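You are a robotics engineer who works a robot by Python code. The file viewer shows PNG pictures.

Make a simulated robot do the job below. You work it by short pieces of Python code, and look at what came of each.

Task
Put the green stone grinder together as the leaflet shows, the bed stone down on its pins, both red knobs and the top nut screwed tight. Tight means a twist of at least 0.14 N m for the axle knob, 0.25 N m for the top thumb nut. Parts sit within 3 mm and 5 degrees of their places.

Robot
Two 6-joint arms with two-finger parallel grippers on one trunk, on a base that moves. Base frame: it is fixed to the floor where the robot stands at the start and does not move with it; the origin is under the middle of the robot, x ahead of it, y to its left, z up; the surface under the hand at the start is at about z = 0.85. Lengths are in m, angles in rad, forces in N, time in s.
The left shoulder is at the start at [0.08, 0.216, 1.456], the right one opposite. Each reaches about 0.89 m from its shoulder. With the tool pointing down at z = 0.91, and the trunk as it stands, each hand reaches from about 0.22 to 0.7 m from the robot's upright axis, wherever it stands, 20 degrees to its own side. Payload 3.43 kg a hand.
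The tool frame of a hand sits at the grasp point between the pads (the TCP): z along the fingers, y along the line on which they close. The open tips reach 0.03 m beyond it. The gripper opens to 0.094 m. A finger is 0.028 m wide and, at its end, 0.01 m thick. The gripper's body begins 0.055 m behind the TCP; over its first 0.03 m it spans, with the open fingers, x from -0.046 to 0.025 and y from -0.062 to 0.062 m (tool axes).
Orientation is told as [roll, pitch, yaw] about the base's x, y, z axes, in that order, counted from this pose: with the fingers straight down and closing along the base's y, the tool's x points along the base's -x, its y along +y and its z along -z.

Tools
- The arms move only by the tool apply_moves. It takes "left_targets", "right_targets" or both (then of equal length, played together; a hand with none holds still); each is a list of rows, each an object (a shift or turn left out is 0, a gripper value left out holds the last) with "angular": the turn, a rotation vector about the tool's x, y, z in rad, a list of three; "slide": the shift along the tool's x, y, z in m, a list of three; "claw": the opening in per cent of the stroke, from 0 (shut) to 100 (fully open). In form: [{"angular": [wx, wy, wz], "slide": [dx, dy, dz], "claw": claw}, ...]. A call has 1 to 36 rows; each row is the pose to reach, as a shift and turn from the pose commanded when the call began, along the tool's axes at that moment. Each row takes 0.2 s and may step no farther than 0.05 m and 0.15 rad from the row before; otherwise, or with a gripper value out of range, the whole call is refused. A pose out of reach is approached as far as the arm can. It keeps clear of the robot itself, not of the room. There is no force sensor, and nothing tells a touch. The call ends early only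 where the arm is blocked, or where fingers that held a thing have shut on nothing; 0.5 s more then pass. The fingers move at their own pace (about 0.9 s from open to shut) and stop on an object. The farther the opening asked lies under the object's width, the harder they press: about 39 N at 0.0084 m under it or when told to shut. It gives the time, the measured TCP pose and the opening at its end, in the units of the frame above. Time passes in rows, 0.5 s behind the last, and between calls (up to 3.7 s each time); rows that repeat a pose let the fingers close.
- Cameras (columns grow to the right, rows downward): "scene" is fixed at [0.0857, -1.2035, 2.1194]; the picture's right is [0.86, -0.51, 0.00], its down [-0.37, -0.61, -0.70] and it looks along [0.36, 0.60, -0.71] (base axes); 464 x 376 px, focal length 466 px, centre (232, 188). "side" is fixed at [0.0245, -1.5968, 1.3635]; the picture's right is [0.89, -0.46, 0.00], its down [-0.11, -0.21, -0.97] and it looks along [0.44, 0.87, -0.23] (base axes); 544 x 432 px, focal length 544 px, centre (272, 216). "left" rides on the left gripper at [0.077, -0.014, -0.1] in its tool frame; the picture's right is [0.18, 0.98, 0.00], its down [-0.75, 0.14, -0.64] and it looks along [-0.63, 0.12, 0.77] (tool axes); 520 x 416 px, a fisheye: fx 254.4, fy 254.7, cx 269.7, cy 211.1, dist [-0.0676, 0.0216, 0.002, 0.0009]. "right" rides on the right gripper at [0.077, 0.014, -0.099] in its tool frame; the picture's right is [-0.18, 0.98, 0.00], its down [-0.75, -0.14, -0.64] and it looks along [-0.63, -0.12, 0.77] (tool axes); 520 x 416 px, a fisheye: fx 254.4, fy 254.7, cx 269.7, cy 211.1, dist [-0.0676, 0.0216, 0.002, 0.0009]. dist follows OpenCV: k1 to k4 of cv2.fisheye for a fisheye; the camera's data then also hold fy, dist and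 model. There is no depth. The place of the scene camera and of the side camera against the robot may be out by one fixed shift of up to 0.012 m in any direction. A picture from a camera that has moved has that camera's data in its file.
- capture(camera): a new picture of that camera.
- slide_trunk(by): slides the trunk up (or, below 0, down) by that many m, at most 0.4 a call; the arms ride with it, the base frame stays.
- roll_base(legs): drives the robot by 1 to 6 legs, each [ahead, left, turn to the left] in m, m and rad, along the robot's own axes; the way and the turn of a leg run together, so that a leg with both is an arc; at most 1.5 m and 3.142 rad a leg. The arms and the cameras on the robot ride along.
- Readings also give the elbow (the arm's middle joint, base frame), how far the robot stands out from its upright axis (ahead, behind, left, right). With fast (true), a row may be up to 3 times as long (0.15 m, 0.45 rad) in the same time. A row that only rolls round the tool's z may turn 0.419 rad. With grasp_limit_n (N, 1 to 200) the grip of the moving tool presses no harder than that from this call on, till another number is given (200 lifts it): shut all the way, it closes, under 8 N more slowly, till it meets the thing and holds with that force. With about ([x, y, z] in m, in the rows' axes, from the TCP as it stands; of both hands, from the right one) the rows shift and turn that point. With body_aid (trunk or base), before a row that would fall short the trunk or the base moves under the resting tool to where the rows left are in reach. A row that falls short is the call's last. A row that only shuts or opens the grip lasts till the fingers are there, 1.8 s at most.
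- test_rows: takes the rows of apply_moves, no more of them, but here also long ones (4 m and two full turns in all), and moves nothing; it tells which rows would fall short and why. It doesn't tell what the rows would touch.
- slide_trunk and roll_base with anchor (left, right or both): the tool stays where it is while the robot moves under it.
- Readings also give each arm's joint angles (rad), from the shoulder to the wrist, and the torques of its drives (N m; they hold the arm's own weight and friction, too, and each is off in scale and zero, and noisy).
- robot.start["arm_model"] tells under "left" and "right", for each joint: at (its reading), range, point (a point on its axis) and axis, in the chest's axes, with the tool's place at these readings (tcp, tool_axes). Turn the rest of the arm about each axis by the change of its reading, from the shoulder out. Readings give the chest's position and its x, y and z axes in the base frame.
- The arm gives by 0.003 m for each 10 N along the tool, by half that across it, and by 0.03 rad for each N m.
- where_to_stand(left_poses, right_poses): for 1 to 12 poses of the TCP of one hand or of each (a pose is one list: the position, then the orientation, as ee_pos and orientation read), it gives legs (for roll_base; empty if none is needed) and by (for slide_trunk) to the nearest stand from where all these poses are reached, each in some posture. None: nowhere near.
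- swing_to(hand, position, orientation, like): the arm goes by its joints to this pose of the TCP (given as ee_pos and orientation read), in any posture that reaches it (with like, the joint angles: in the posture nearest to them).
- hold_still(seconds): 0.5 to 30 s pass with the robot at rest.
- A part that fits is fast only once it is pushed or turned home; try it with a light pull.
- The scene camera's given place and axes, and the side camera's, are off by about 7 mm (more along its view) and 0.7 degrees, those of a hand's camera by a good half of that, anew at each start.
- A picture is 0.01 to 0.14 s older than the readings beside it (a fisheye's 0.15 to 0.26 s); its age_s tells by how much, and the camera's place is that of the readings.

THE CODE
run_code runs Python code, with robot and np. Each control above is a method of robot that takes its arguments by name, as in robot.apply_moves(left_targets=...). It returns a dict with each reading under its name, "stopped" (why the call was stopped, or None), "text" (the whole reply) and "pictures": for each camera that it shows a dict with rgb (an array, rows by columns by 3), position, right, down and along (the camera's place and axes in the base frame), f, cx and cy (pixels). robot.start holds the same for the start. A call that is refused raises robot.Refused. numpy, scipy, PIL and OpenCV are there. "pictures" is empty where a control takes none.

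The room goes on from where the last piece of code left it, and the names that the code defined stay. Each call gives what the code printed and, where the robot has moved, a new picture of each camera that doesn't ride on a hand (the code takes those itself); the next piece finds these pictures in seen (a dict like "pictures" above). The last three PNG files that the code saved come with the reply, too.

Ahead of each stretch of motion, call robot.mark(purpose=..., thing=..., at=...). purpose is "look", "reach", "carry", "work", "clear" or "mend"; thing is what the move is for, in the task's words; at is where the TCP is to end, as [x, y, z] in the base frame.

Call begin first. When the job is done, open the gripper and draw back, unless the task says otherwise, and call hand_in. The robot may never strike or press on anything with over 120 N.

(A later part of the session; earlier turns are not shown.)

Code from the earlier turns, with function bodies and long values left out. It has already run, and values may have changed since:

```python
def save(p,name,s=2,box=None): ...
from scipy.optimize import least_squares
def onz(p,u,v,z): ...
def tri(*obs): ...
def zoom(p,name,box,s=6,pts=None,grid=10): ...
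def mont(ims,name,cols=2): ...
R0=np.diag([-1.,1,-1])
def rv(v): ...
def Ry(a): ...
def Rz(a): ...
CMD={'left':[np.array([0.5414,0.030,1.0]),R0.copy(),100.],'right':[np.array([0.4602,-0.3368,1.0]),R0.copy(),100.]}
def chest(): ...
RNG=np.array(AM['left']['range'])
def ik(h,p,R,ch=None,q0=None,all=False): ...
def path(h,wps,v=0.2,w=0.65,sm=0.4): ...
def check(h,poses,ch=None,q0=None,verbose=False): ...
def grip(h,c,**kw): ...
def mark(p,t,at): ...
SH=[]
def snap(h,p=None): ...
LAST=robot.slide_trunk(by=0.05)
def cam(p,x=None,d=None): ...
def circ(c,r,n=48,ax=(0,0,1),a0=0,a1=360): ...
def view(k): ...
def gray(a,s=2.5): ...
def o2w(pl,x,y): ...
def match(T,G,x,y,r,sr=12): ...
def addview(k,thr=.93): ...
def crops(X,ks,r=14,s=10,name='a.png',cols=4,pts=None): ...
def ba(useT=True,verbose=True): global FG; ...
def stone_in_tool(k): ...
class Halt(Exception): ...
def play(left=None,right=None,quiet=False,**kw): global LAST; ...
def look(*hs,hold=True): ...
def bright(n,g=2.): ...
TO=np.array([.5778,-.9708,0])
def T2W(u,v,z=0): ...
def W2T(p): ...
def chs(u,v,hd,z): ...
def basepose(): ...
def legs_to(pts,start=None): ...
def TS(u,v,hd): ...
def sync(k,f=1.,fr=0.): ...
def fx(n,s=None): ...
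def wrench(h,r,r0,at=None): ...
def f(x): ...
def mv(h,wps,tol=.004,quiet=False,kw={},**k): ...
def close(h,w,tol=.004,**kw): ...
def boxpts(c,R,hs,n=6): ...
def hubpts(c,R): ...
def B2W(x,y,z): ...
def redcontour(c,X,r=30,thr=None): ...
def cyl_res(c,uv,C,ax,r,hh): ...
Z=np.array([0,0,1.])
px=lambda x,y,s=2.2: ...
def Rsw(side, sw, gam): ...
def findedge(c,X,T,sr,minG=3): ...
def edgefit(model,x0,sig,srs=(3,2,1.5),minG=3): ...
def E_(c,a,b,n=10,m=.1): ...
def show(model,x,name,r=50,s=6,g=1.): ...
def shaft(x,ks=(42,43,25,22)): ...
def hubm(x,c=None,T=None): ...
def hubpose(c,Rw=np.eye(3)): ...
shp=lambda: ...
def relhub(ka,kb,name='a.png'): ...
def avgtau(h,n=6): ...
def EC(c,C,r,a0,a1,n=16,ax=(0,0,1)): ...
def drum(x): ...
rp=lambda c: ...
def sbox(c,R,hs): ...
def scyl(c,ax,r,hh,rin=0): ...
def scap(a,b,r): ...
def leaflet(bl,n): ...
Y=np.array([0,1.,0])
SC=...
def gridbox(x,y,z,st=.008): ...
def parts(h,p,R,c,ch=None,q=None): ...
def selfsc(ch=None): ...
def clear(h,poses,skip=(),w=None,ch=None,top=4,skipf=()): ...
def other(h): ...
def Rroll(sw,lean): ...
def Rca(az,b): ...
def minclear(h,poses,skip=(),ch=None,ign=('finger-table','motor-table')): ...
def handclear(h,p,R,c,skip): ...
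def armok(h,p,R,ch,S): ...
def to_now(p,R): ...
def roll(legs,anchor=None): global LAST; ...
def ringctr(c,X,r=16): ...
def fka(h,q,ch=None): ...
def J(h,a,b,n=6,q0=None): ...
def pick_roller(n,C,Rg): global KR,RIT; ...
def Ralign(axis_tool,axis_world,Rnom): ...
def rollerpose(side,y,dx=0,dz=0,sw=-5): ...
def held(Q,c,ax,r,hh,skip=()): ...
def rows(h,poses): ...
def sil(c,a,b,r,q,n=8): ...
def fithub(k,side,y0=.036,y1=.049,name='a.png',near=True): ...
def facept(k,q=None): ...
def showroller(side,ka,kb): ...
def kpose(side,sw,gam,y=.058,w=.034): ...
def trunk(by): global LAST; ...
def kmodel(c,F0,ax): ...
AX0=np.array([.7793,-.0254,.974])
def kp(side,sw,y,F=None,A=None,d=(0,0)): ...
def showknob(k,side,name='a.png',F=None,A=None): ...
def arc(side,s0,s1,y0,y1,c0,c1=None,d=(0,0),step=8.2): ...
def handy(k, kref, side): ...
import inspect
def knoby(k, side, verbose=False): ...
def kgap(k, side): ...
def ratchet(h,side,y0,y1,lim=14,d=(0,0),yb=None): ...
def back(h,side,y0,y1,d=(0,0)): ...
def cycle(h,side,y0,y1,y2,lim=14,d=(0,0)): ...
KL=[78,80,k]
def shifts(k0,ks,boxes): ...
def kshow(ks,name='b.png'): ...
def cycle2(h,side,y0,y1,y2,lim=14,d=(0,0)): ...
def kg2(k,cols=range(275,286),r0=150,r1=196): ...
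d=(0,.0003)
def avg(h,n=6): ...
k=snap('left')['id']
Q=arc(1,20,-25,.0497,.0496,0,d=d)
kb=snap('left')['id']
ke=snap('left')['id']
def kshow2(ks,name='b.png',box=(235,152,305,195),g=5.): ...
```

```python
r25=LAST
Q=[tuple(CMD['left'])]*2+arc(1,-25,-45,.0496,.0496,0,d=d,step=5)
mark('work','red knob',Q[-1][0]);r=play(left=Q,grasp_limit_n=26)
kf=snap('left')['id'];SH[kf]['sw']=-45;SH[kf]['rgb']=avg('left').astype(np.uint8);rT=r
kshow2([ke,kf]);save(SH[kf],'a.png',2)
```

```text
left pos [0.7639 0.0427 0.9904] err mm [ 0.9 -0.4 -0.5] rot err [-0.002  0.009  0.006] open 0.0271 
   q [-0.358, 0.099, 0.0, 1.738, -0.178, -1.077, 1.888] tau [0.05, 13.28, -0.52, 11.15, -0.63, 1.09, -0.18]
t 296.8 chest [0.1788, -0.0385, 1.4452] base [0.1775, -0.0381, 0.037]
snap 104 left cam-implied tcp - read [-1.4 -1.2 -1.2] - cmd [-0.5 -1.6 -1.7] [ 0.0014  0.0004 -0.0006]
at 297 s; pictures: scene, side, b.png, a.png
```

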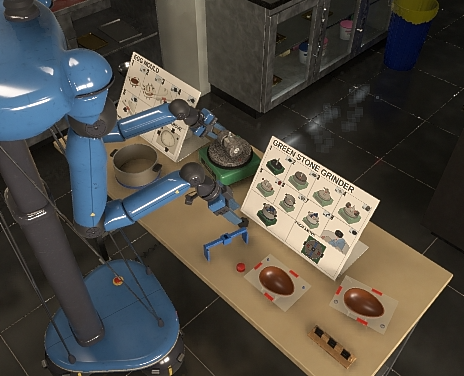

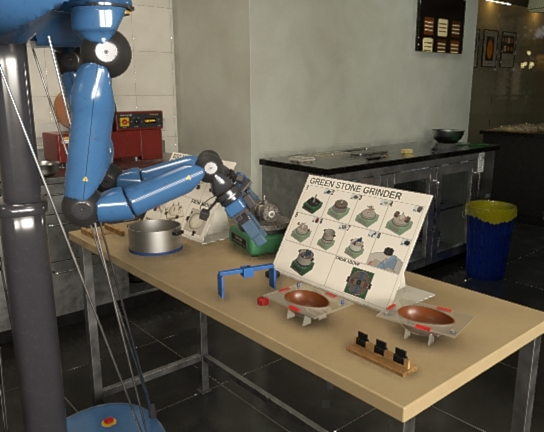

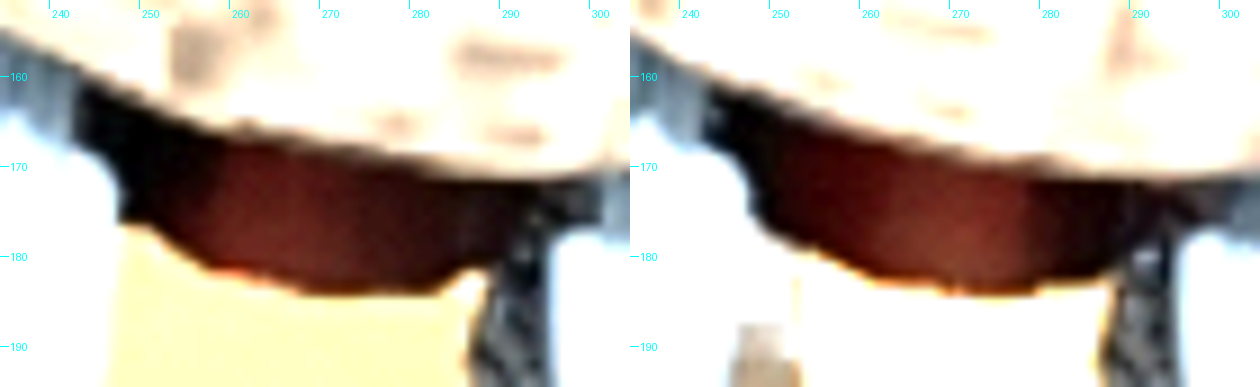

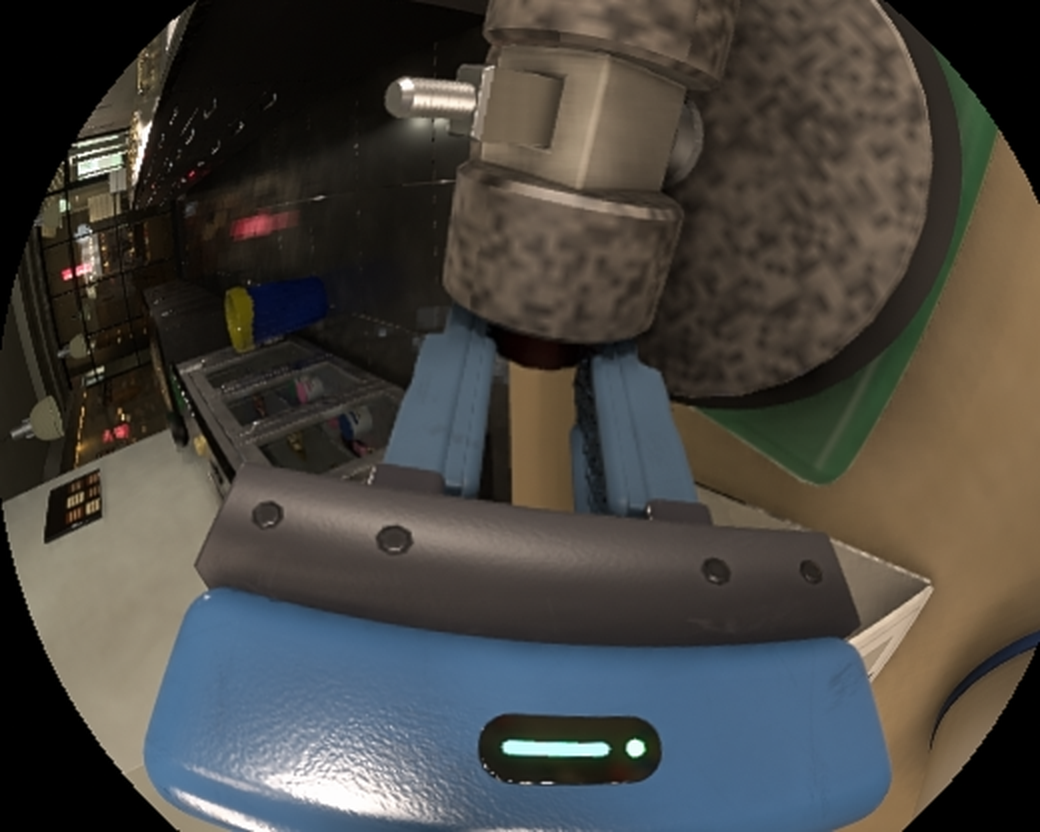

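```python
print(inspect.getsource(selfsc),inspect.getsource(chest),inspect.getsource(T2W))
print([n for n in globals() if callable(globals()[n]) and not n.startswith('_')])
K1=np.array([.5635,-.4614,.857]);other('right')
def chs(u,v,hd,z): x,y,h=TS(u,v,hd);return np.array([x,y,z]),Rz(h)
def kgrasp(yaw,beta,zc=.8675,past=.0055):
    R=Rz(yaw)@Ry(-beta)@R0;return np.array([K1[0],K1[1],zc])-R[:,2]*(.03-past),R
for yaw in(-10,0,14,25,35):
  for beta in(78,82,86):
    p,R=kgrasp(yaw,beta);print(yaw,beta,p,[(np.round(q,2).tolist(),round(float(m),2)) for q,m in ik('right',p,R,all=True)],clear('right',[(p,R,45)],skipf=('knob1',),top=5))
```

```text
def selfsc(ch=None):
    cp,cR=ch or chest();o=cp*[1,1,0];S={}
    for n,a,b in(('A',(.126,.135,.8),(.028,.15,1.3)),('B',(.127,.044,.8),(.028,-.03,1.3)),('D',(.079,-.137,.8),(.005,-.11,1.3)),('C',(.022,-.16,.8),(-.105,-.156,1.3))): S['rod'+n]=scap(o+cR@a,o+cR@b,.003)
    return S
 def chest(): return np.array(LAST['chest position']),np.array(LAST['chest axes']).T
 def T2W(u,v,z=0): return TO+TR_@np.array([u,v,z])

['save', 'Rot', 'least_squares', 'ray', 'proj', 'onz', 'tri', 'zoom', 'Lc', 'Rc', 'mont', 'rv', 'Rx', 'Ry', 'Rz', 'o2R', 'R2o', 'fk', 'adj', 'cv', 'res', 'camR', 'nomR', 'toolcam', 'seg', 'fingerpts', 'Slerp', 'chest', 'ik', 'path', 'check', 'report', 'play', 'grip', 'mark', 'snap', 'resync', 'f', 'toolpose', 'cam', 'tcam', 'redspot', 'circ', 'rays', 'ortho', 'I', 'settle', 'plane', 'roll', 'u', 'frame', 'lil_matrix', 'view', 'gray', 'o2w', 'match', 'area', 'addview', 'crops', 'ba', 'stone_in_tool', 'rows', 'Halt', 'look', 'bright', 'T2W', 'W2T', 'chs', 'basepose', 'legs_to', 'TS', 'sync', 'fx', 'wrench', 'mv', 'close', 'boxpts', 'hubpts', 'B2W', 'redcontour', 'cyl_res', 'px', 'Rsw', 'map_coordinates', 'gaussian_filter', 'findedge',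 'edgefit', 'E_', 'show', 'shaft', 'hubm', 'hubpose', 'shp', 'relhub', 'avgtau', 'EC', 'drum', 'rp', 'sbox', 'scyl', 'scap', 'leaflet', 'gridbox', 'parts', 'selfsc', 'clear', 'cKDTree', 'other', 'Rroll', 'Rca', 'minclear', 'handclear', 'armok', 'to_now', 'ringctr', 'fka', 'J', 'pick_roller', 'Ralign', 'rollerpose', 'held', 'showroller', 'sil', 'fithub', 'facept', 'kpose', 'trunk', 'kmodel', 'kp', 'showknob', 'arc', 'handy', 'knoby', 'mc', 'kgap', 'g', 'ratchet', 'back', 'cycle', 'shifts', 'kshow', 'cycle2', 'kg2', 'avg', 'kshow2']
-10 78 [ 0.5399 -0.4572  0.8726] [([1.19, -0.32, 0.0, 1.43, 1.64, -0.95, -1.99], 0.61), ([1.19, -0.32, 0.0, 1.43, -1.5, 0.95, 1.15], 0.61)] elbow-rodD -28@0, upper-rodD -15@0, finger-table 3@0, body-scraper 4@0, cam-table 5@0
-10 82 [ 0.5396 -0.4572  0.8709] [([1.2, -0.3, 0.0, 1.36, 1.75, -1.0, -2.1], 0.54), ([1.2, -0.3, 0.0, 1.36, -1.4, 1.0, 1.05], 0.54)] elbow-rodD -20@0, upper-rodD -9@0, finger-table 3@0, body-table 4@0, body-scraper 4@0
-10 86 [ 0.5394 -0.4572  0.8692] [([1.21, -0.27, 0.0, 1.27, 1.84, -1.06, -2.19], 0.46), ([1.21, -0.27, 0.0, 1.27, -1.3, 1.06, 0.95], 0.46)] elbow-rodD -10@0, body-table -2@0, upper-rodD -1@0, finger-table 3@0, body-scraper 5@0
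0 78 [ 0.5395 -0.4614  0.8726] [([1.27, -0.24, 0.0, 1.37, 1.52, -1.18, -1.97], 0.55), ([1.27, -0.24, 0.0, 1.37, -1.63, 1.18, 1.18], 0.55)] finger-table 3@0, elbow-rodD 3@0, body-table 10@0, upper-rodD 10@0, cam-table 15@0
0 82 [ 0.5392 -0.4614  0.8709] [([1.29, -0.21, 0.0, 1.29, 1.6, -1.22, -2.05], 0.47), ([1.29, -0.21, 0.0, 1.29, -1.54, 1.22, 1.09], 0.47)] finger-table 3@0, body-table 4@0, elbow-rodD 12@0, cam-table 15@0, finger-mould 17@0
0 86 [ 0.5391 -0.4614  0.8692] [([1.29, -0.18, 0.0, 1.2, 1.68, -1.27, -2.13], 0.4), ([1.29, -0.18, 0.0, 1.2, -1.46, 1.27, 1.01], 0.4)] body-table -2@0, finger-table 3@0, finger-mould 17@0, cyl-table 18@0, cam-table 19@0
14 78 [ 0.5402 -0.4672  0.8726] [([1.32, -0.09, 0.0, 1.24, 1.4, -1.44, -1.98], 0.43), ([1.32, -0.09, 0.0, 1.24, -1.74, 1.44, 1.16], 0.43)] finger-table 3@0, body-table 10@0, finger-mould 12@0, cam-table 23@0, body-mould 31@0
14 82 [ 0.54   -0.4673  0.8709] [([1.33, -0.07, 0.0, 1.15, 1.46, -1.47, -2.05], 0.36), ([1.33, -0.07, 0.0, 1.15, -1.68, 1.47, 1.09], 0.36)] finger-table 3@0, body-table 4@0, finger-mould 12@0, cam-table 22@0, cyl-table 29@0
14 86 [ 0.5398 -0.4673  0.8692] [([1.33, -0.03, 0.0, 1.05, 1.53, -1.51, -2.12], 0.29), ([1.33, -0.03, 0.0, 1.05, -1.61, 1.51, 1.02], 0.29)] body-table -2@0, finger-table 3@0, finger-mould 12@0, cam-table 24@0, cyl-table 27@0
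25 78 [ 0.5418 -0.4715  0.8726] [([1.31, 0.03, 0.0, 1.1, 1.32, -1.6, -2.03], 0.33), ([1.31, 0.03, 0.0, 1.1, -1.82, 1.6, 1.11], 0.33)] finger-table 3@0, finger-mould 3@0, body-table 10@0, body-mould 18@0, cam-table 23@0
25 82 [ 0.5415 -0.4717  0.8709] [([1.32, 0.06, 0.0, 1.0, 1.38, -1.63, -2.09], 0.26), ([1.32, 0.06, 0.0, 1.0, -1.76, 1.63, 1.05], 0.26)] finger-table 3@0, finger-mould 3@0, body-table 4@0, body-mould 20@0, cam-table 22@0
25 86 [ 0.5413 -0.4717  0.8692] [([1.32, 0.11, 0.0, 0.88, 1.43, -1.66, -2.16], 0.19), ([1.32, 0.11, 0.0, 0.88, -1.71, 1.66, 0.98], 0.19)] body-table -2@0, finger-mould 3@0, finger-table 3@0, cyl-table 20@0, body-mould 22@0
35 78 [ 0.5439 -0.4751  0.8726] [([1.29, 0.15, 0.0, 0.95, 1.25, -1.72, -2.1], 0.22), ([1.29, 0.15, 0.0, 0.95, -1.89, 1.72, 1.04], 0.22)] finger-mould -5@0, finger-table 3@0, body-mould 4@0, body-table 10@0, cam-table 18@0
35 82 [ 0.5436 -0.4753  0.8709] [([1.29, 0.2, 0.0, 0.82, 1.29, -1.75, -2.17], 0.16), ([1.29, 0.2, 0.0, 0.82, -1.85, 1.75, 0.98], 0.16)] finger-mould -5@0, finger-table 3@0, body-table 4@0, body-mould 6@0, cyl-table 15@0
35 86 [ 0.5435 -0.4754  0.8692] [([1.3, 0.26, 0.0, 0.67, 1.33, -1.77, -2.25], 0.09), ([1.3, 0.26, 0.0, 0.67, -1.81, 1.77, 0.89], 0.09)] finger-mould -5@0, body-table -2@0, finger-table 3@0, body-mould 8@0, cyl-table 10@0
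at 297 s; pictures: none, as the robot has not moved
```

```python
DC=np.array([.4525,.1298,.85]);GC=np.array([.7785,-.0254,.928]);RW=.0838
def dpose(C,az,flip,tilt=0,zt=.076):
    # C: centre of the drum's bottom; grasp on the wall at azimuth az; tilt lifts the side opposite to the grasp
    e=Rz(az)@[1,0,0];R=Rz(az+90*flip)@R0;T=rv(np.cross(Z,e)*np.radians(tilt))
    return np.array(C)+e*RW+Z*zt,T@R
cp,cR=chest()
for tz in(1.446,1.505):
  ch=(np.array([cp[0],cp[1],tz]),cR);print('trunk',tz)
  for azf in(180,150,130,50,0):
    for flip in(1,-1):
        o=[];q=np.array(LAST['left_joint angles'])
        for C,az,t in((DC+Z*.07,azf+31,0),(DC,azf+31,0),([.56,0,.95],azf,10 if azf>120 else 0),(GC+Z*(.075 if azf>120 else .115),azf,15 if azf>120 else 0),(GC+Z*.04,azf,0),(GC,azf,0)):
            p,R=dpose(C,az,flip,t);q,m=ik('left',p,R,ch,q);o.append('%.2f(%.1f,%.1f,%.1f)'%(m,q[4],q[5],q[6]))
        print(azf,flip,*o)
print(RNG)
k=snap('right')['id'];save(SH[k],'a.png',2)
```

```text
trunk 1.446
180 1 0.04(0.0,-2.0,-0.4) 0.28(0.0,-1.7,-0.4) -0.02(-0.1,-2.0,-0.9) 0.04(-0.1,-2.0,-1.2) -0.04(0.0,-2.0,-1.1) 0.07(0.0,-1.9,-1.1)
180 -1 0.04(0.0,-2.0,2.7) 0.27(0.0,-1.7,2.7) -0.02(-0.1,-2.0,2.3) 0.04(-0.1,-2.0,2.0) -0.04(0.0,-2.0,2.0) 0.07(0.0,-1.9,2.0)
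150 1 0.03(0.0,-1.9,-1.1) 0.24(0.0,-1.7,-1.1) 0.03(-0.0,-2.0,-1.6) 0.05(0.1,-2.0,-1.7) -0.05(0.0,-2.1,-1.7) 0.06(0.0,-1.9,-1.7)
150 -1 0.03(0.0,-1.9,2.0) 0.24(0.0,-1.7,2.0) 0.03(-0.0,-2.0,1.6) 0.05(0.1,-2.0,1.4) -0.05(0.0,-2.1,1.4) 0.06(0.0,-1.9,1.4)
130 1 0.02(0.0,-1.9,-1.7) 0.24(0.0,-1.7,-1.7) 0.01(0.1,-2.0,-2.0) 0.04(0.2,-2.0,-2.1) -0.03(0.0,-2.0,-2.2) 0.08(0.0,-1.9,-2.2)
130 -1 0.02(0.0,-1.9,1.4) 0.24(0.0,-1.7,1.4) 0.01(0.1,-2.0,1.1) 0.04(0.2,-2.0,1.0) -0.03(0.0,-2.0,1.0) 0.08(0.0,-1.9,1.0)
50 1 -0.03(0.0,-2.0,2.8) 0.17(0.0,-1.8,2.8) -0.12(0.0,-2.1,2.8) 0.02(0.0,-2.0,2.7) 0.21(0.0,-1.8,2.7) 0.20(0.0,-1.7,2.7)
50 -1 -0.03(0.0,-2.0,-0.3) 0.21(0.0,-1.8,-0.3) -0.12(0.0,-2.1,-0.4) 0.02(0.0,-2.0,-0.5) 0.21(0.0,-1.8,-0.5) 0.20(0.0,-1.7,-0.5)
0 1 -0.06(0.0,-2.1,2.1) 0.17(0.0,-1.8,2.1) -0.07(0.0,-2.1,2.0) 0.14(0.0,-1.8,1.9) 0.05(0.0,-1.6,1.9) -0.02(0.0,-1.3,1.9)
0 -1 -0.06(0.0,-2.1,-1.0) 0.17(0.0,-1.8,-1.0) -0.07(0.0,-2.1,-1.1) 0.14(0.0,-1.8,-1.2) 0.05(0.0,-1.6,-1.2) -0.02(0.0,-1.3,-1.2)
trunk 1.505
180 1 0.25(0.0,-1.8,-0.4) 0.46(0.0,-1.5,-0.4) 0.18(-0.1,-1.8,-0.9) 0.21(-0.1,-1.8,-1.1) 0.12(0.0,-1.9,-1.1) 0.24(0.0,-1.8,-1.1)
180 -1 0.25(0.0,-1.8,2.7) 0.27(0.0,-1.5,2.7) 0.18(-0.1,-1.8,2.3) 0.21(-0.1,-1.8,2.0) 0.12(0.0,-1.9,2.0) 0.24(0.0,-1.8,2.0)
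150 1 0.21(0.0,-1.7,-1.1) 0.43(0.0,-1.5,-1.1) 0.24(-0.0,-1.8,-1.6) 0.22(0.1,-1.8,-1.8) 0.11(0.0,-1.9,-1.7) 0.23(0.0,-1.8,-1.7)
150 -1 0.21(0.0,-1.7,2.0) 0.43(0.0,-1.5,2.0) 0.24(-0.0,-1.8,1.6) 0.22(0.1,-1.8,1.4) 0.11(0.0,-1.9,1.4) 0.23(0.0,-1.8,1.4)
130 1 0.20(0.0,-1.7,-1.7) 0.43(0.0,-1.5,-1.7) 0.21(0.1,-1.8,-2.1) 0.20(0.2,-1.8,-2.2) 0.13(0.0,-1.9,-2.2) 0.25(0.0,-1.8,-2.2)
130 -1 0.20(0.0,-1.7,1.4) 0.43(0.0,-1.5,1.4) 0.21(0.1,-1.8,1.1) 0.20(0.2,-1.8,1.0) 0.13(0.0,-1.9,1.0) 0.25(0.0,-1.8,1.0)
50 1 0.17(0.0,-1.8,2.8) 0.17(0.0,-1.6,2.8) 0.06(0.0,-1.9,2.8) 0.17(0.0,-1.8,2.7) 0.16(0.0,-1.6,2.7) 0.08(0.0,-1.5,2.7)
50 -1 0.17(0.0,-1.8,-0.3) 0.40(0.0,-1.6,-0.3) 0.06(0.0,-1.9,-0.4) 0.17(0.0,-1.8,-0.5) 0.16(0.0,-1.6,-0.5) 0.08(0.0,-1.5,-0.5)
0 1 0.14(0.0,-1.9,2.1) 0.36(0.0,-1.6,2.1) 0.10(0.0,-1.9,2.0) 0.07(0.0,-1.6,1.9) -0.05(0.0,-1.3,1.9) -0.13(0.0,-1.3,1.9)
0 -1 0.14(0.0,-1.9,-1.0) 0.36(0.0,-1.6,-1.0) 0.10(0.0,-1.9,-1.1) 0.07(0.0,-1.6,-1.2) -0.05(0.0,-1.3,-1.2) -0.13(0.0,-1.3,-1.2)
[[-1.8675  1.8675]
 [-1.1519  2.1642]
 [ 0.      0.    ]
 [ 0.0349  2.5656]
 [-2.8623  2.8623]
 [-2.0071  2.0071]
 [-3.002   3.002 ]]
snap 105 right cam-implied tcp - read [ 0.1 -0.4  0.7] - cmd [ 0.4 -0.1  1.2] [-0.001  -0.0023  0.    ]
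at 297 s; pictures: a.png
```

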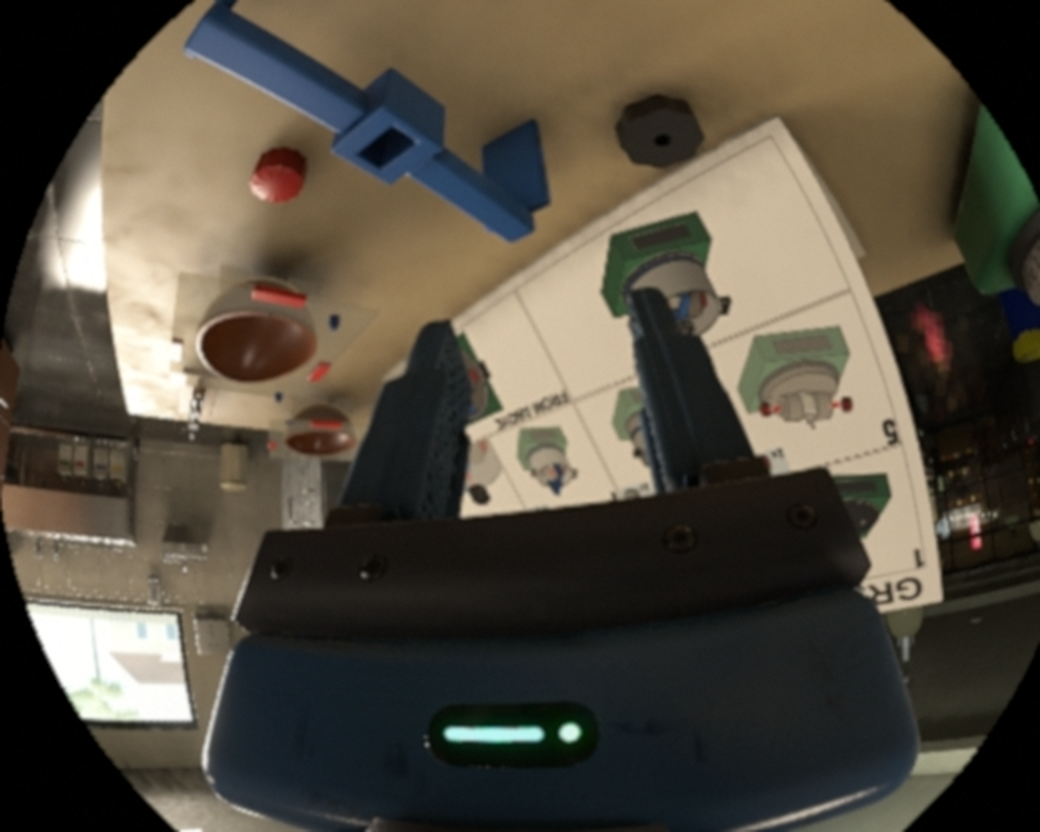

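```python
SC['knobL']=scyl(AX0+Y*.057,.014,.007,Y) if 'ax' in inspect.signature(scyl).parameters else None
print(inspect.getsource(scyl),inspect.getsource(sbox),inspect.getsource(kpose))
p0,Rl,_=CMD['left'];ph,Rh=dpose(DC+Z*.055,211,-1)
QL=[(p0,Rl,38)]+path('left',[(p0,Rl,38),(p0-Rl[:,2]*.045,Rl,38,.1),([.62,.01,1.02],Ry(-25)@Rz(100)@R0,38),([.47,.04,1.0],Ry(-10)@Rz(112)@R0,38),(ph,Rh,36)])
QL=[(q[0],q[1],38) for q in QL[1:]]
other('left');print(len(QL),check('left',QL),clear('left',QL,top=8))
pg,Rg=kgrasp(8,81)
Rl1=Rz(2)@Ry(-60)@R0;pl1=np.array([.52,-.462,.975])
QR=path('right',[([.56,-.41,1.0],Rz(-12)@Ry(-45)@R0,55),(pl1,Rl1,50)])
other('right');print(len(QR),check('right',QR),clear('right',QR,top=8))
```

```text
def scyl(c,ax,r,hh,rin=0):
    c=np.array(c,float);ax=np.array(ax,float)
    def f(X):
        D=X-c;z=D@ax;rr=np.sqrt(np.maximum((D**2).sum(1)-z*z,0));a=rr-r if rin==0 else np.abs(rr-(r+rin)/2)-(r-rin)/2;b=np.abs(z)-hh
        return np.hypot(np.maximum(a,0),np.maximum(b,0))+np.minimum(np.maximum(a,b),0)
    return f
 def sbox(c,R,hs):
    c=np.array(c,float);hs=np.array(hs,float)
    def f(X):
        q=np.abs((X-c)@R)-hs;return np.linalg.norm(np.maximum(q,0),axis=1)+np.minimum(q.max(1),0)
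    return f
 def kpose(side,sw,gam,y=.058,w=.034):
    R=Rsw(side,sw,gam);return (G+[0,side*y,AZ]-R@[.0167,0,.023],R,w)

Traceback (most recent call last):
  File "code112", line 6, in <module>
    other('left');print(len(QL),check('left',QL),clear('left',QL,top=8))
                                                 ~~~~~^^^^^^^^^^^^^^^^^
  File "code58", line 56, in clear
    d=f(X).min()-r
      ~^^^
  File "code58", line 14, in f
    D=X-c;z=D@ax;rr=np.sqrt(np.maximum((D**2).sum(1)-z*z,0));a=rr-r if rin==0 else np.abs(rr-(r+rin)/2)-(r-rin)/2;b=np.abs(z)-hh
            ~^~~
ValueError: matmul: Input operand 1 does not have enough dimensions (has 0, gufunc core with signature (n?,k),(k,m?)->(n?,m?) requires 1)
at 297 s; pictures: none, as the robot has not moved
```

```python
SC['knobL']=scyl(AX0+Y*.057,Y,.014,.007)
other('left');print(len(QL),check('left',QL),clear('left',QL,top=8))
pg,Rg=kgrasp(8,81)
Rl1=Rz(2)@Ry(-60)@R0;pl1=np.array([.52,-.462,.975])
QR=path('right',[([.56,-.41,1.0],Rz(-12)@Ry(-45)@R0,55),(pl1,Rl1,50)])
other('right');print(len(QR),check('right',QR),clear('right',QR,top=8))
```

```text
16 (np.float64(0.082), np.float64(0.16), array([-0.6586, -0.53  ,  0.    ,  2.4439,  0.0001, -1.9135,  2.7336])) finger-rollerL 3@0, finger-knobL 4@1, finger-stone 5@0, finger-axle 12@0, upper-rodA 13@7, elbow-rodA 14@11, fore-rodA 19@12, finger-plate 21@0
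8 (np.float64(0.29), np.float64(0.33), array([ 1.2701, -0.3489,  0.    ,  1.9903,  1.0122, -1.3464, -1.3543])) elbow-rodD -49@5, upper-rodD -42@4, elbow-rodC -15@2, upper-rodC 8@2, fore-rodD 46@3, finger-scraper 47@4, finger-mould 47@7, upper-rodB 65@5
at 297 s; pictures: none, as the robot has not moved
```

```python
pg,Rg=kgrasp(10,81)
for yaw,pit,pl in((22,58,[.53,-.48,.965]),(26,58,[.525,-.485,.96]),(20,50,[.54,-.48,.96]),(24,50,[.535,-.485,.96])):
    Rl1=Rz(yaw)@Ry(-pit)@R0;pl1=np.array(pl)
    QR=path('right',[([.585,-.43,.995],Rz(0)@Ry(-40)@R0,55),(pl1,Rl1,50)])
    print(len(QR),check('right',QR),clear('right',QR,top=4))
    Q2=path('right',[([.585,-.43,.995],Rz(0)@Ry(-40)@R0,55),(pl1,Rl1,50),(pg-Rg[:,2]*.03+Z*.02,Rz(5)@Rg,50),(pg-Rg[:,2]*.02,Rg,48),(pg,Rg,48)])
    print('   ',check('right',Q2),clear('right',Q2,top=8))
```

```text
10 (np.float64(0.309), np.float64(0.28), array([ 1.2724, -0.124 ,  0.    ,  1.7877,  1.0171, -1.661 , -1.5178])) elbow-rodD -1@4, upper-rodD 1@3, elbow-rodC 7@1, upper-rodC 26@1
    (np.float64(0.309), np.float64(0.29), array([ 1.3197, -0.1162,  0.    ,  1.2143,  1.4813, -1.3992, -2.0273])) elbow-rodD -1@3, upper-rodD 2@3, finger-table 3@13, body-table 5@13, elbow-rodC 7@1, finger-knob1 8@13, finger-mould 12@13, cam-table 21@13
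10 (np.float64(0.281), np.float64(0.29), array([ 1.2888, -0.0818,  0.    ,  1.73  ,  1.0172, -1.7259, -1.5767])) elbow-rodD -1@3, upper-rodD 2@3, elbow-rodC 7@1, upper-rodC 26@1
    (np.float64(0.309), np.float64(0.28), array([ 1.3197, -0.1162,  0.    ,  1.2143,  1.4813, -1.3992, -2.0273])) elbow-rodD -0@3, upper-rodD 1@3, finger-table 3@14, body-table 5@14, elbow-rodC 7@1, finger-knob1 8@14, finger-mould 12@10, cam-table 21@14
9 (np.float64(0.309), np.float64(0.28), array([ 1.1882, -0.129 ,  0.    ,  1.8493,  0.8709, -1.613 , -1.4114])) elbow-rodD -0@3, upper-rodD 1@3, elbow-rodC 7@1, finger-mould 24@8
    (np.float64(0.309), np.float64(0.3), array([ 1.3197, -0.1162,  0.    ,  1.2143,  1.4813, -1.3992, -2.0273])) elbow-rodD -1@3, upper-rodD 2@3, finger-table 3@13, body-table 5@13, elbow-rodC 7@1, finger-knob1 8@13, finger-mould 9@9, cam-table 21@13
9 (np.float64(0.309), np.float64(0.3), array([ 1.2098, -0.0917,  0.    ,  1.8125,  0.8801, -1.6827, -1.4692])) elbow-rodD -1@3, upper-rodD 2@3, elbow-rodC 7@1, finger-mould 24@8
    (np.float64(0.309), np.float64(0.29), array([ 1.3197, -0.1162,  0.    ,  1.2143,  1.4813, -1.3992, -2.0273])) elbow-rodD -0@3, upper-rodD 2@3, finger-table 3@14, body-table 5@14, elbow-rodC 7@1, finger-knob1 8@14, finger-mould 8@10, cam-table 21@14
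at 297 s; pictures: none, as the robot has not moved
```

```python
Rl1=Rz(22)@Ry(-56)@R0;pl1=np.array([.532,-.48,.962])
for pa,ya,pa_ in(([.595,-.42,.995],-8,28),([.60,-.42,.99],-10,30),([.595,-.44,.99],-5,30)):
    QR=path('right',[(pa,Rz(ya)@Ry(-pa_)@R0,55),(pl1,Rl1,50)])
    print(len(QR),check('right',QR),clear('right',QR,top=7))
```

```text
11 (np.float64(0.312), np.float64(0.23), array([ 1.2539, -0.1227,  0.    ,  1.7959,  0.9819, -1.6527, -1.5029])) elbow-rodD 10@6, upper-rodD 14@6, elbow-rodC 16@0, finger-mould 29@10, upper-rodC 33@0, finger-scraper 43@4, finger-knob1 70@10
10 (np.float64(0.316), np.float64(0.26), array([ 1.2539, -0.1227,  0.    ,  1.7959,  0.9819, -1.6527, -1.5029])) elbow-rodD 7@5, upper-rodD 11@5, elbow-rodC 16@0, finger-mould 29@9, upper-rodC 33@0, finger-scraper 39@3, finger-knob1 70@9
10 (np.float64(0.314), np.float64(0.27), array([ 1.2539, -0.1227,  0.    ,  1.7959,  0.9819, -1.6527, -1.5029])) elbow-rodC 15@0, upper-rodD 16@1, elbow-rodD 18@2, finger-mould 29@9, upper-rodC 32@0, finger-scraper 44@3, finger-knob1 70@9
at 297 s; pictures: none, as the robot has not moved
```

```python
mark('clear','red knob',QL[-1][0]);grip('left',38,quiet=True)
mark('reach','red knob',QR[-1][0]);r=play(left=QL,right=QR)
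kl,kr=look('left','right')
save(SH[kl],'a.png',2);save(SH[kr],'b.png',2)
```

```text
left pos [0.3805 0.086  0.9823] err mm [-0.2 -0.6  1.3] rot err [-0.004  0.001  0.002] open 0.0359 
   q [-0.658, -0.532, 0.0, 2.445, 0.002, -1.911, 2.737] tau [-0.15, -0.76, -0.66, 9.16, -0.29, 0.0, -0.16]
right pos [ 0.5316 -0.4784  0.9604] err mm [-0.4  1.6 -1.6] rot err [ 0.001 -0.001 -0.004] open 0.0484 
   q [1.255, -0.126, 0.0, 1.798, 0.983, -1.649, -1.503] tau [1.13, 6.07, -0.8, 4.97, 1.07, -0.02, 0.16]
t 301.5 chest [0.1787, -0.0383, 1.4452] base [0.1775, -0.0381, 0.037]
snap 106 left cam-implied tcp - read [ 0.6 -0.1 -1.7] - cmd [ 0.4 -0.7 -0.4] [0.0043 0.0004 0.0009]
snap 107 right cam-implied tcp - read [ 0.9 -2.   0.5] - cmd [ 0.3 -0.3 -1. ] [ 0.001  -0.0014 -0.    ]
 view 106 n 17 tcp [0.3802 0.0862 0.9822] -cmd mm [-0.4 -0.5  1.2] rot [-0.0008  0.0008  0.0035]
 view 107 n 31 tcp [ 0.5319 -0.4791  0.9612] -cmd mm [-0.1  0.9 -0.8] rot [ 0.0014 -0.0027 -0.0042]
at 302 s; pictures: scene, side, a.png, b.png
```

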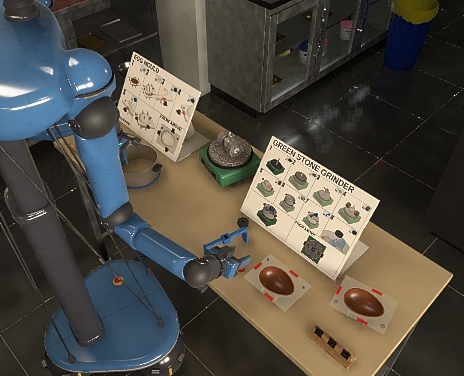

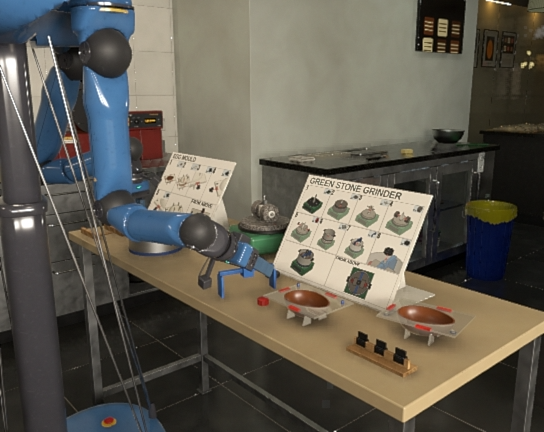

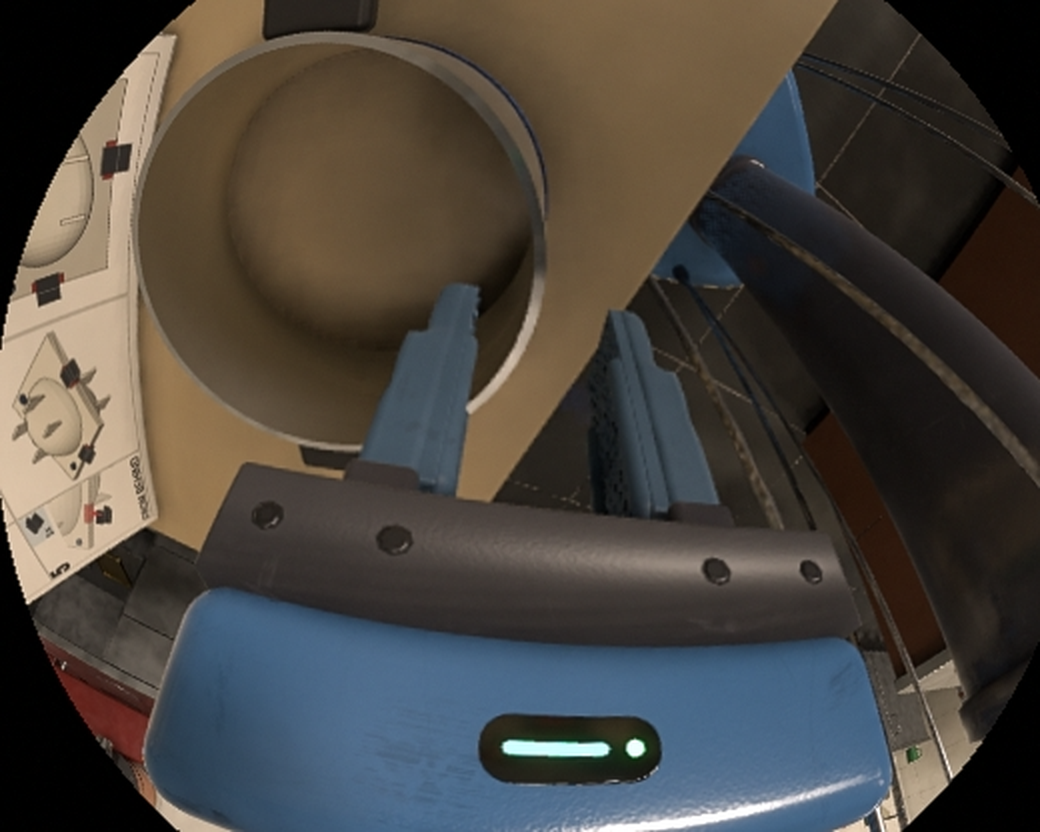

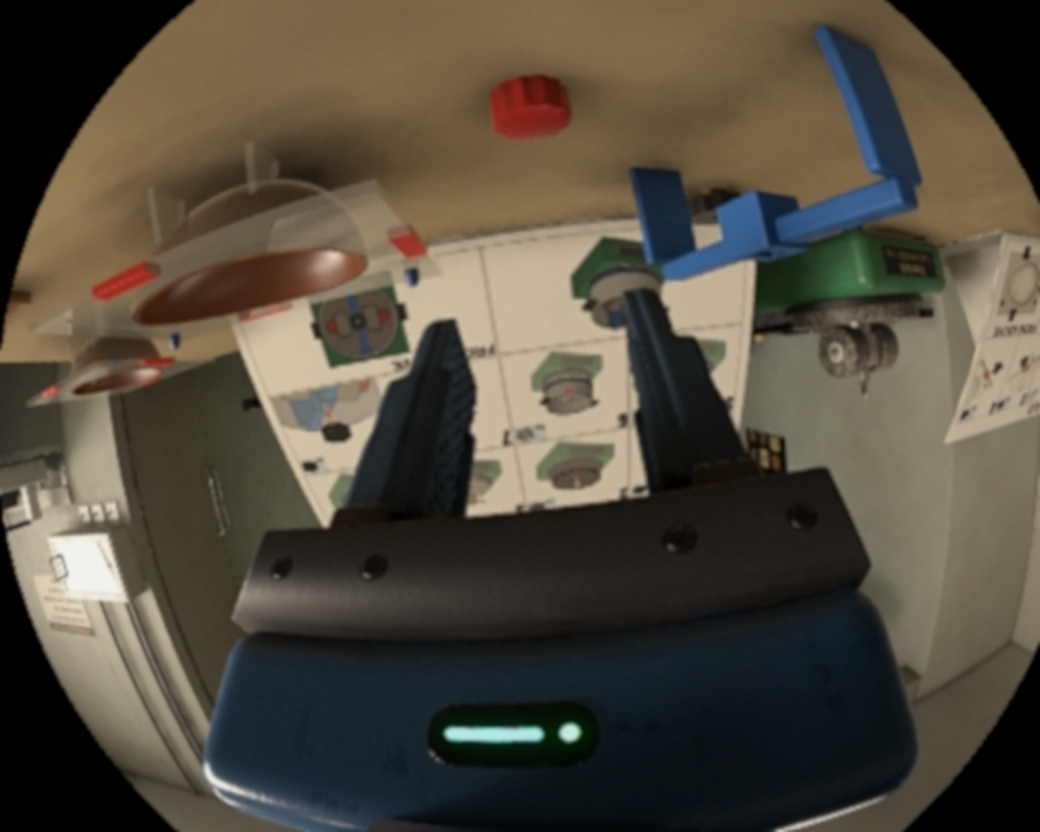

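```python
addview(105);ba(verbose=False)
obs=[(cam(k),redcontour(cam(k),K1,r=28)) for k in(105,107)]
for freez in(0,1):
    s=least_squares(lambda x:np.concatenate([cyl_res(c,uv,np.array([x[0],x[1],x[2] if freez else .857]),Z,x[3],x[4]) for c,uv in obs])*1e3,[*K1,.014,.007],x_scale=.001,diff_step=None)
    print(s.x,np.sqrt((s.fun**2).mean()))
for c,uv in obs:
    s1=least_squares(lambda x:cyl_res(c,uv,np.array([x[0],x[1],.857]),Z,x[2],x[3])*1e3,[*K1[:2],.014,.007],x_scale=.001);print(s1.x)
pts=np.vstack([circ(K1+Z*.007,.014,24),circ(K1-Z*.007,.014,24)])
crops(K1,[105,107],r=30,s=10,name='a.png',cols=2,pts=pts)
edge=np.array([T2W(0,v,.85) for v in np.linspace(.2,.8,40)]);print(TO)
mp=np.array([[.5365,-.522,.90],[.655,-.4895,.90]])
zoom(cam(105),'b.png',(0,0,260,230),4,pts=np.vstack([edge-[0,0,TO[2]],mp]),grid=20)
zoom(cam(107),'c.png',(0,0,300,230),4,pts=mp,grid=20)
```

```text
[ 0.5626 -0.4593 -2.5173  0.0135  0.006 ] 1.3295594648726174
[ 0.5637 -0.4593  0.8553  0.0132  0.0065] 1.1172202947862044
[ 0.5633 -0.4577  0.0125  0.0057]
[ 0.5613 -0.4601  0.0138  0.0062]
[ 0.5778 -0.9708  0.    ]
at 302 s; pictures: a.png, b.png, c.png
```

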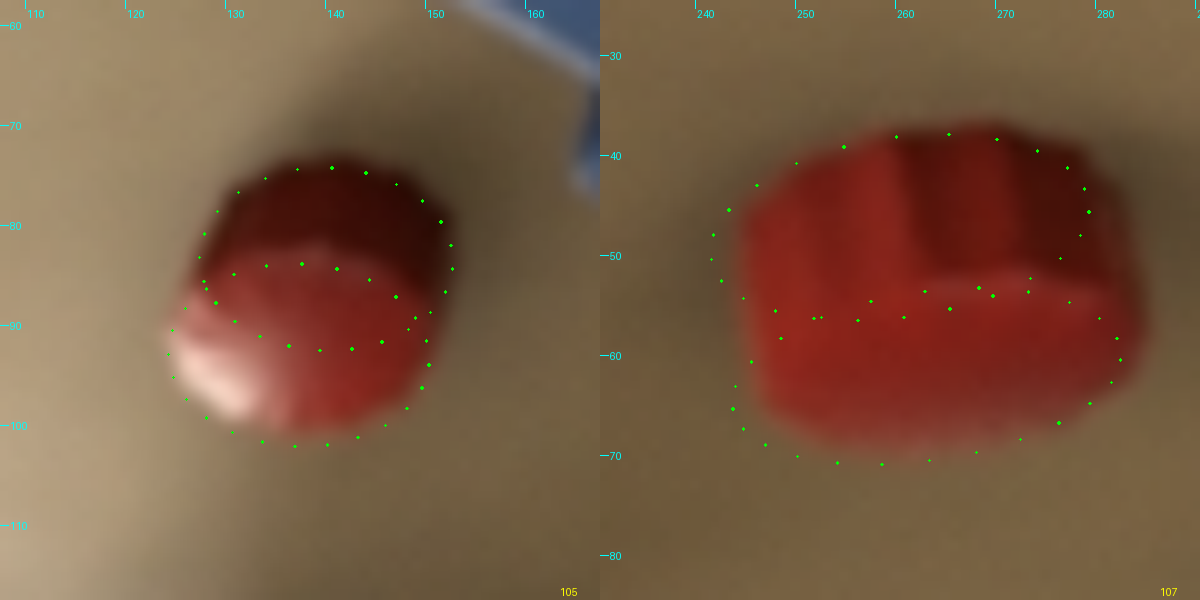

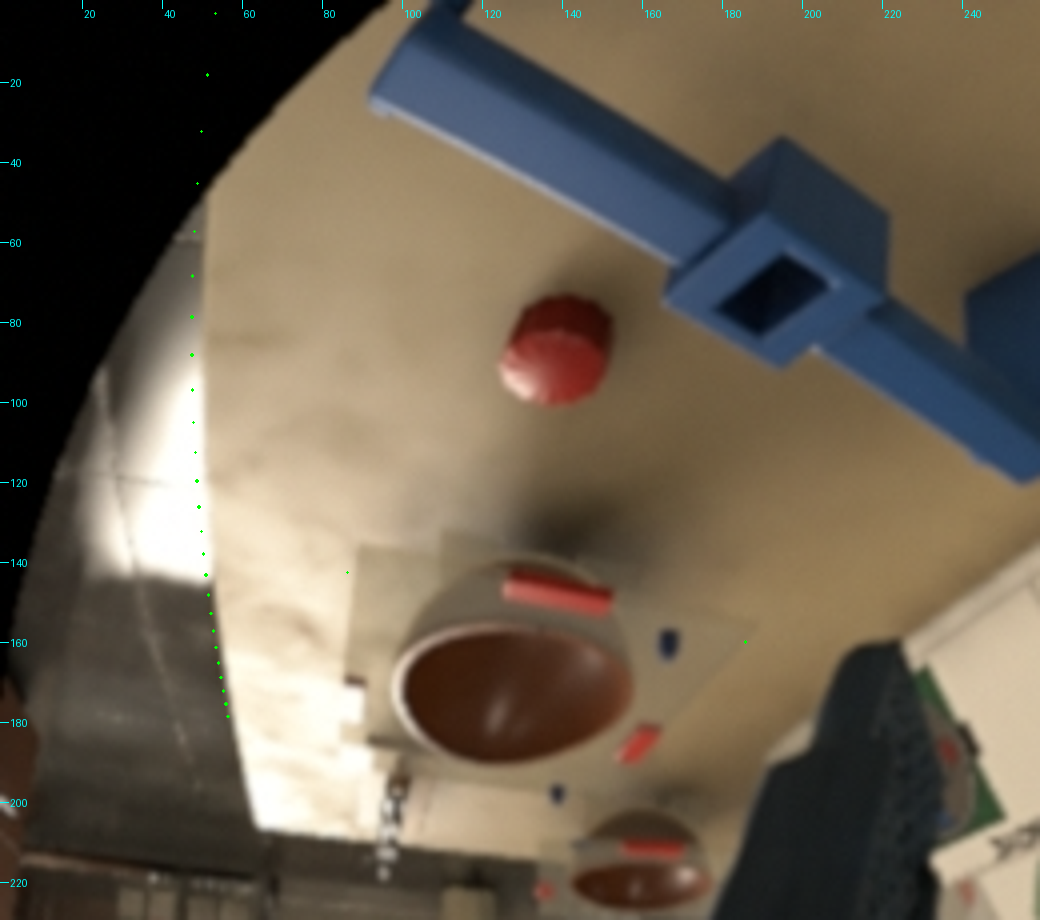

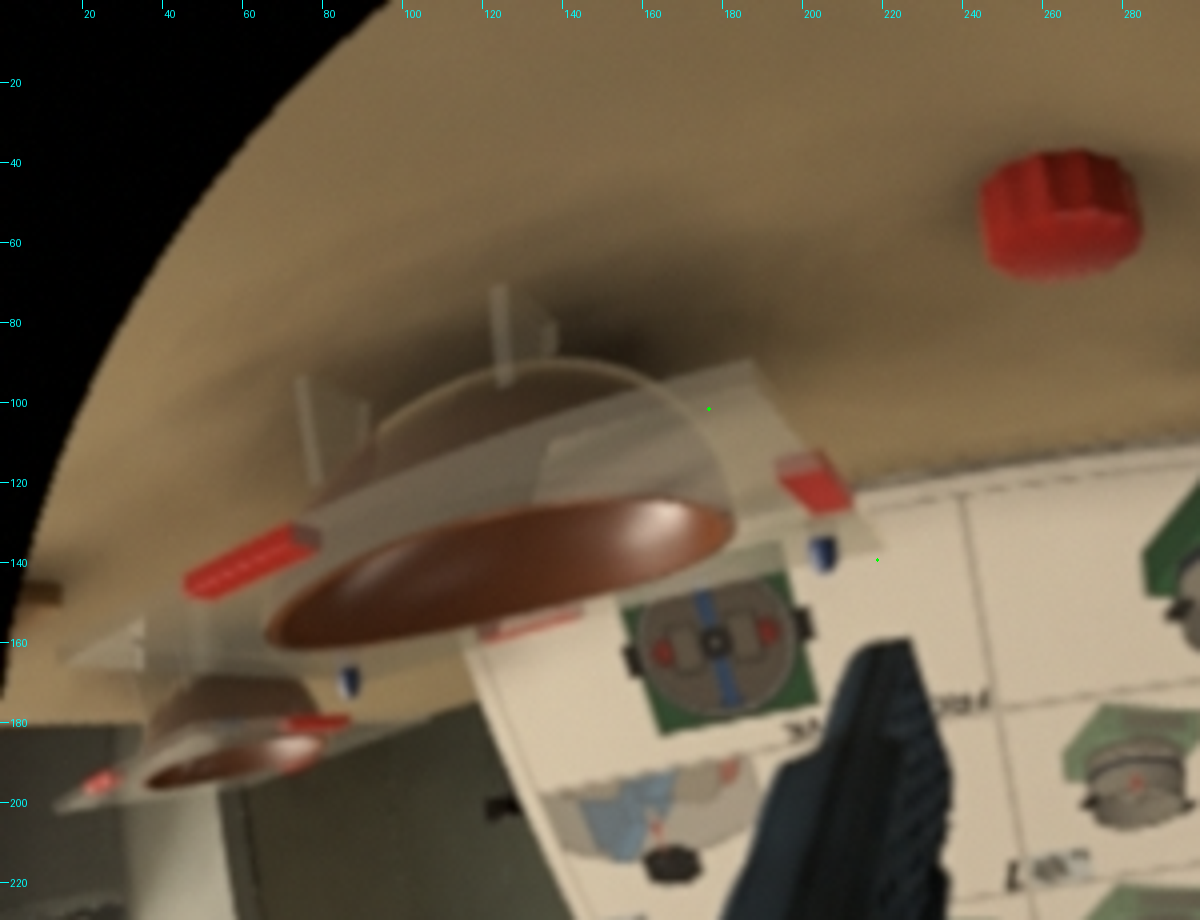

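```python
A_,e=tri((cam(105),89,135.5),(cam(107),187.5,89));B_,e2=tri((cam(105),189,155),(cam(107),220,135));print(A_,e,B_,e2)
print(tri((cam(105),166.5,160),(cam(107),205.3,137.5)),tri((cam(105),159.5,185),(cam(107),203,121)))
B2=onz(cam(105),189,155,A_[2]);print(B2)
ex=(B2-A_)/np.linalg.norm(B2-A_);ey=np.cross(Z,ex);SC['mould']=sbox(A_+ex*.062-ey*.08-Z*.018,np.c_[ex,ey,Z],(.062,.08,.024))
K1=np.array([.5633,-.4596,.857]);SC['knob1']=scyl(K1,Z,.014,.007)
for yaw in(3,6,9):
    pg,Rg=kgrasp(yaw,81,.867)
    Q2=path('right',[(pg-Rg[:,2]*.03+Z*.045,Rz(yaw+7)@Ry(-73)@R0,46),(pg-Rg[:,2]*.03+Z*.004,Rg,45),(pg,Rg,45,.05)])
    print(yaw,check('right',Q2),clear('right',Q2,top=9))
```

```text
[ 0.5362 -0.5159  0.8938] [0.0006, 0.0006] [ 0.6576 -0.4872  0.8942] [0.0007, 0.0007]
(array([ 0.6362, -0.5037,  0.9001]), [0.0001, 0.0001]) (array([ 0.6299, -0.5104,  0.9075]), [0.0217, 0.0217])
[ 0.6571 -0.4866  0.8938]
3 (np.float64(0.375), np.float64(0.13), array([ 1.2969, -0.1912,  0.    ,  1.2813,  1.5478, -1.2702, -2.0276])) finger-table 2@9, body-table 5@9, elbow-rodD 6@3, finger-knob1 7@9, upper-rodD 12@3, finger-mould 16@9, cam-table 17@9, body-scraper 22@9, cyl-table 25@9
6 (np.float64(0.371), np.float64(0.13), array([ 1.3081, -0.1609,  0.    ,  1.2541,  1.5182, -1.3266, -2.0266])) finger-table 2@9, body-table 5@9, finger-knob1 7@9, finger-mould 14@9, elbow-rodD 16@3, cam-table 19@9, upper-rodD 20@3, body-scraper 26@9, cyl-table 27@9
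9 (np.float64(0.37), np.float64(0.15), array([ 1.3159, -0.1296,  0.    ,  1.2247,  1.4909, -1.3801, -2.0283])) finger-table 2@8, body-table 5@8, finger-knob1 7@8, finger-mould 13@8, cam-table 20@8, elbow-rodD 27@2, cyl-table 28@8, upper-rodD 29@2, body-scraper 31@8
at 302 s; pictures: none, as the robot has not moved
```

```python
pg,Rg=kgrasp(7,81.5,.8675)
mark('reach','red knob',pg)
r=mv('right',[(pg-Rg[:,2]*.03+Z*.045,Rz(14)@Ry(-73)@R0,46),(pg-Rg[:,2]*.03+Z*.004,Rg,45,.1),(pg,Rg,45,.05)])
k=snap('right')['id']
S={n:robot.capture(camera=n)['pictures'][n] for n in('scene','side')}
pts=np.vstack([circ(K1+Z*.007,.014,12)])
crops(K1-[.03,0,0],[fx('scene',S),fx('side',S)],r=45,s=8,name='a.png',cols=2,pts=pts);save(SH[k],'b.png',1.5)
```

```text
right pos [ 0.5393 -0.4611  0.8745] err mm [0.1 1.5 3.4] rot err [-0.003  0.003 -0.004] open 0.0421 
   q [1.311, -0.155, 0.0, 1.25, 1.517, -1.344, -2.03] tau [1.59, 5.4, -0.44, 4.12, 1.17, -0.66, 0.07]
t 304.2 chest [0.1785, -0.0382, 1.4452] base [0.1775, -0.0381, 0.037]
snap 108 right cam-implied tcp - read [ 1.3 -1.6 -1.5] - cmd [ 1.3 -0.2  1.9] [ 0.0007 -0.0018  0.0024]
at 304 s; pictures: scene, side, a.png, b.png
```

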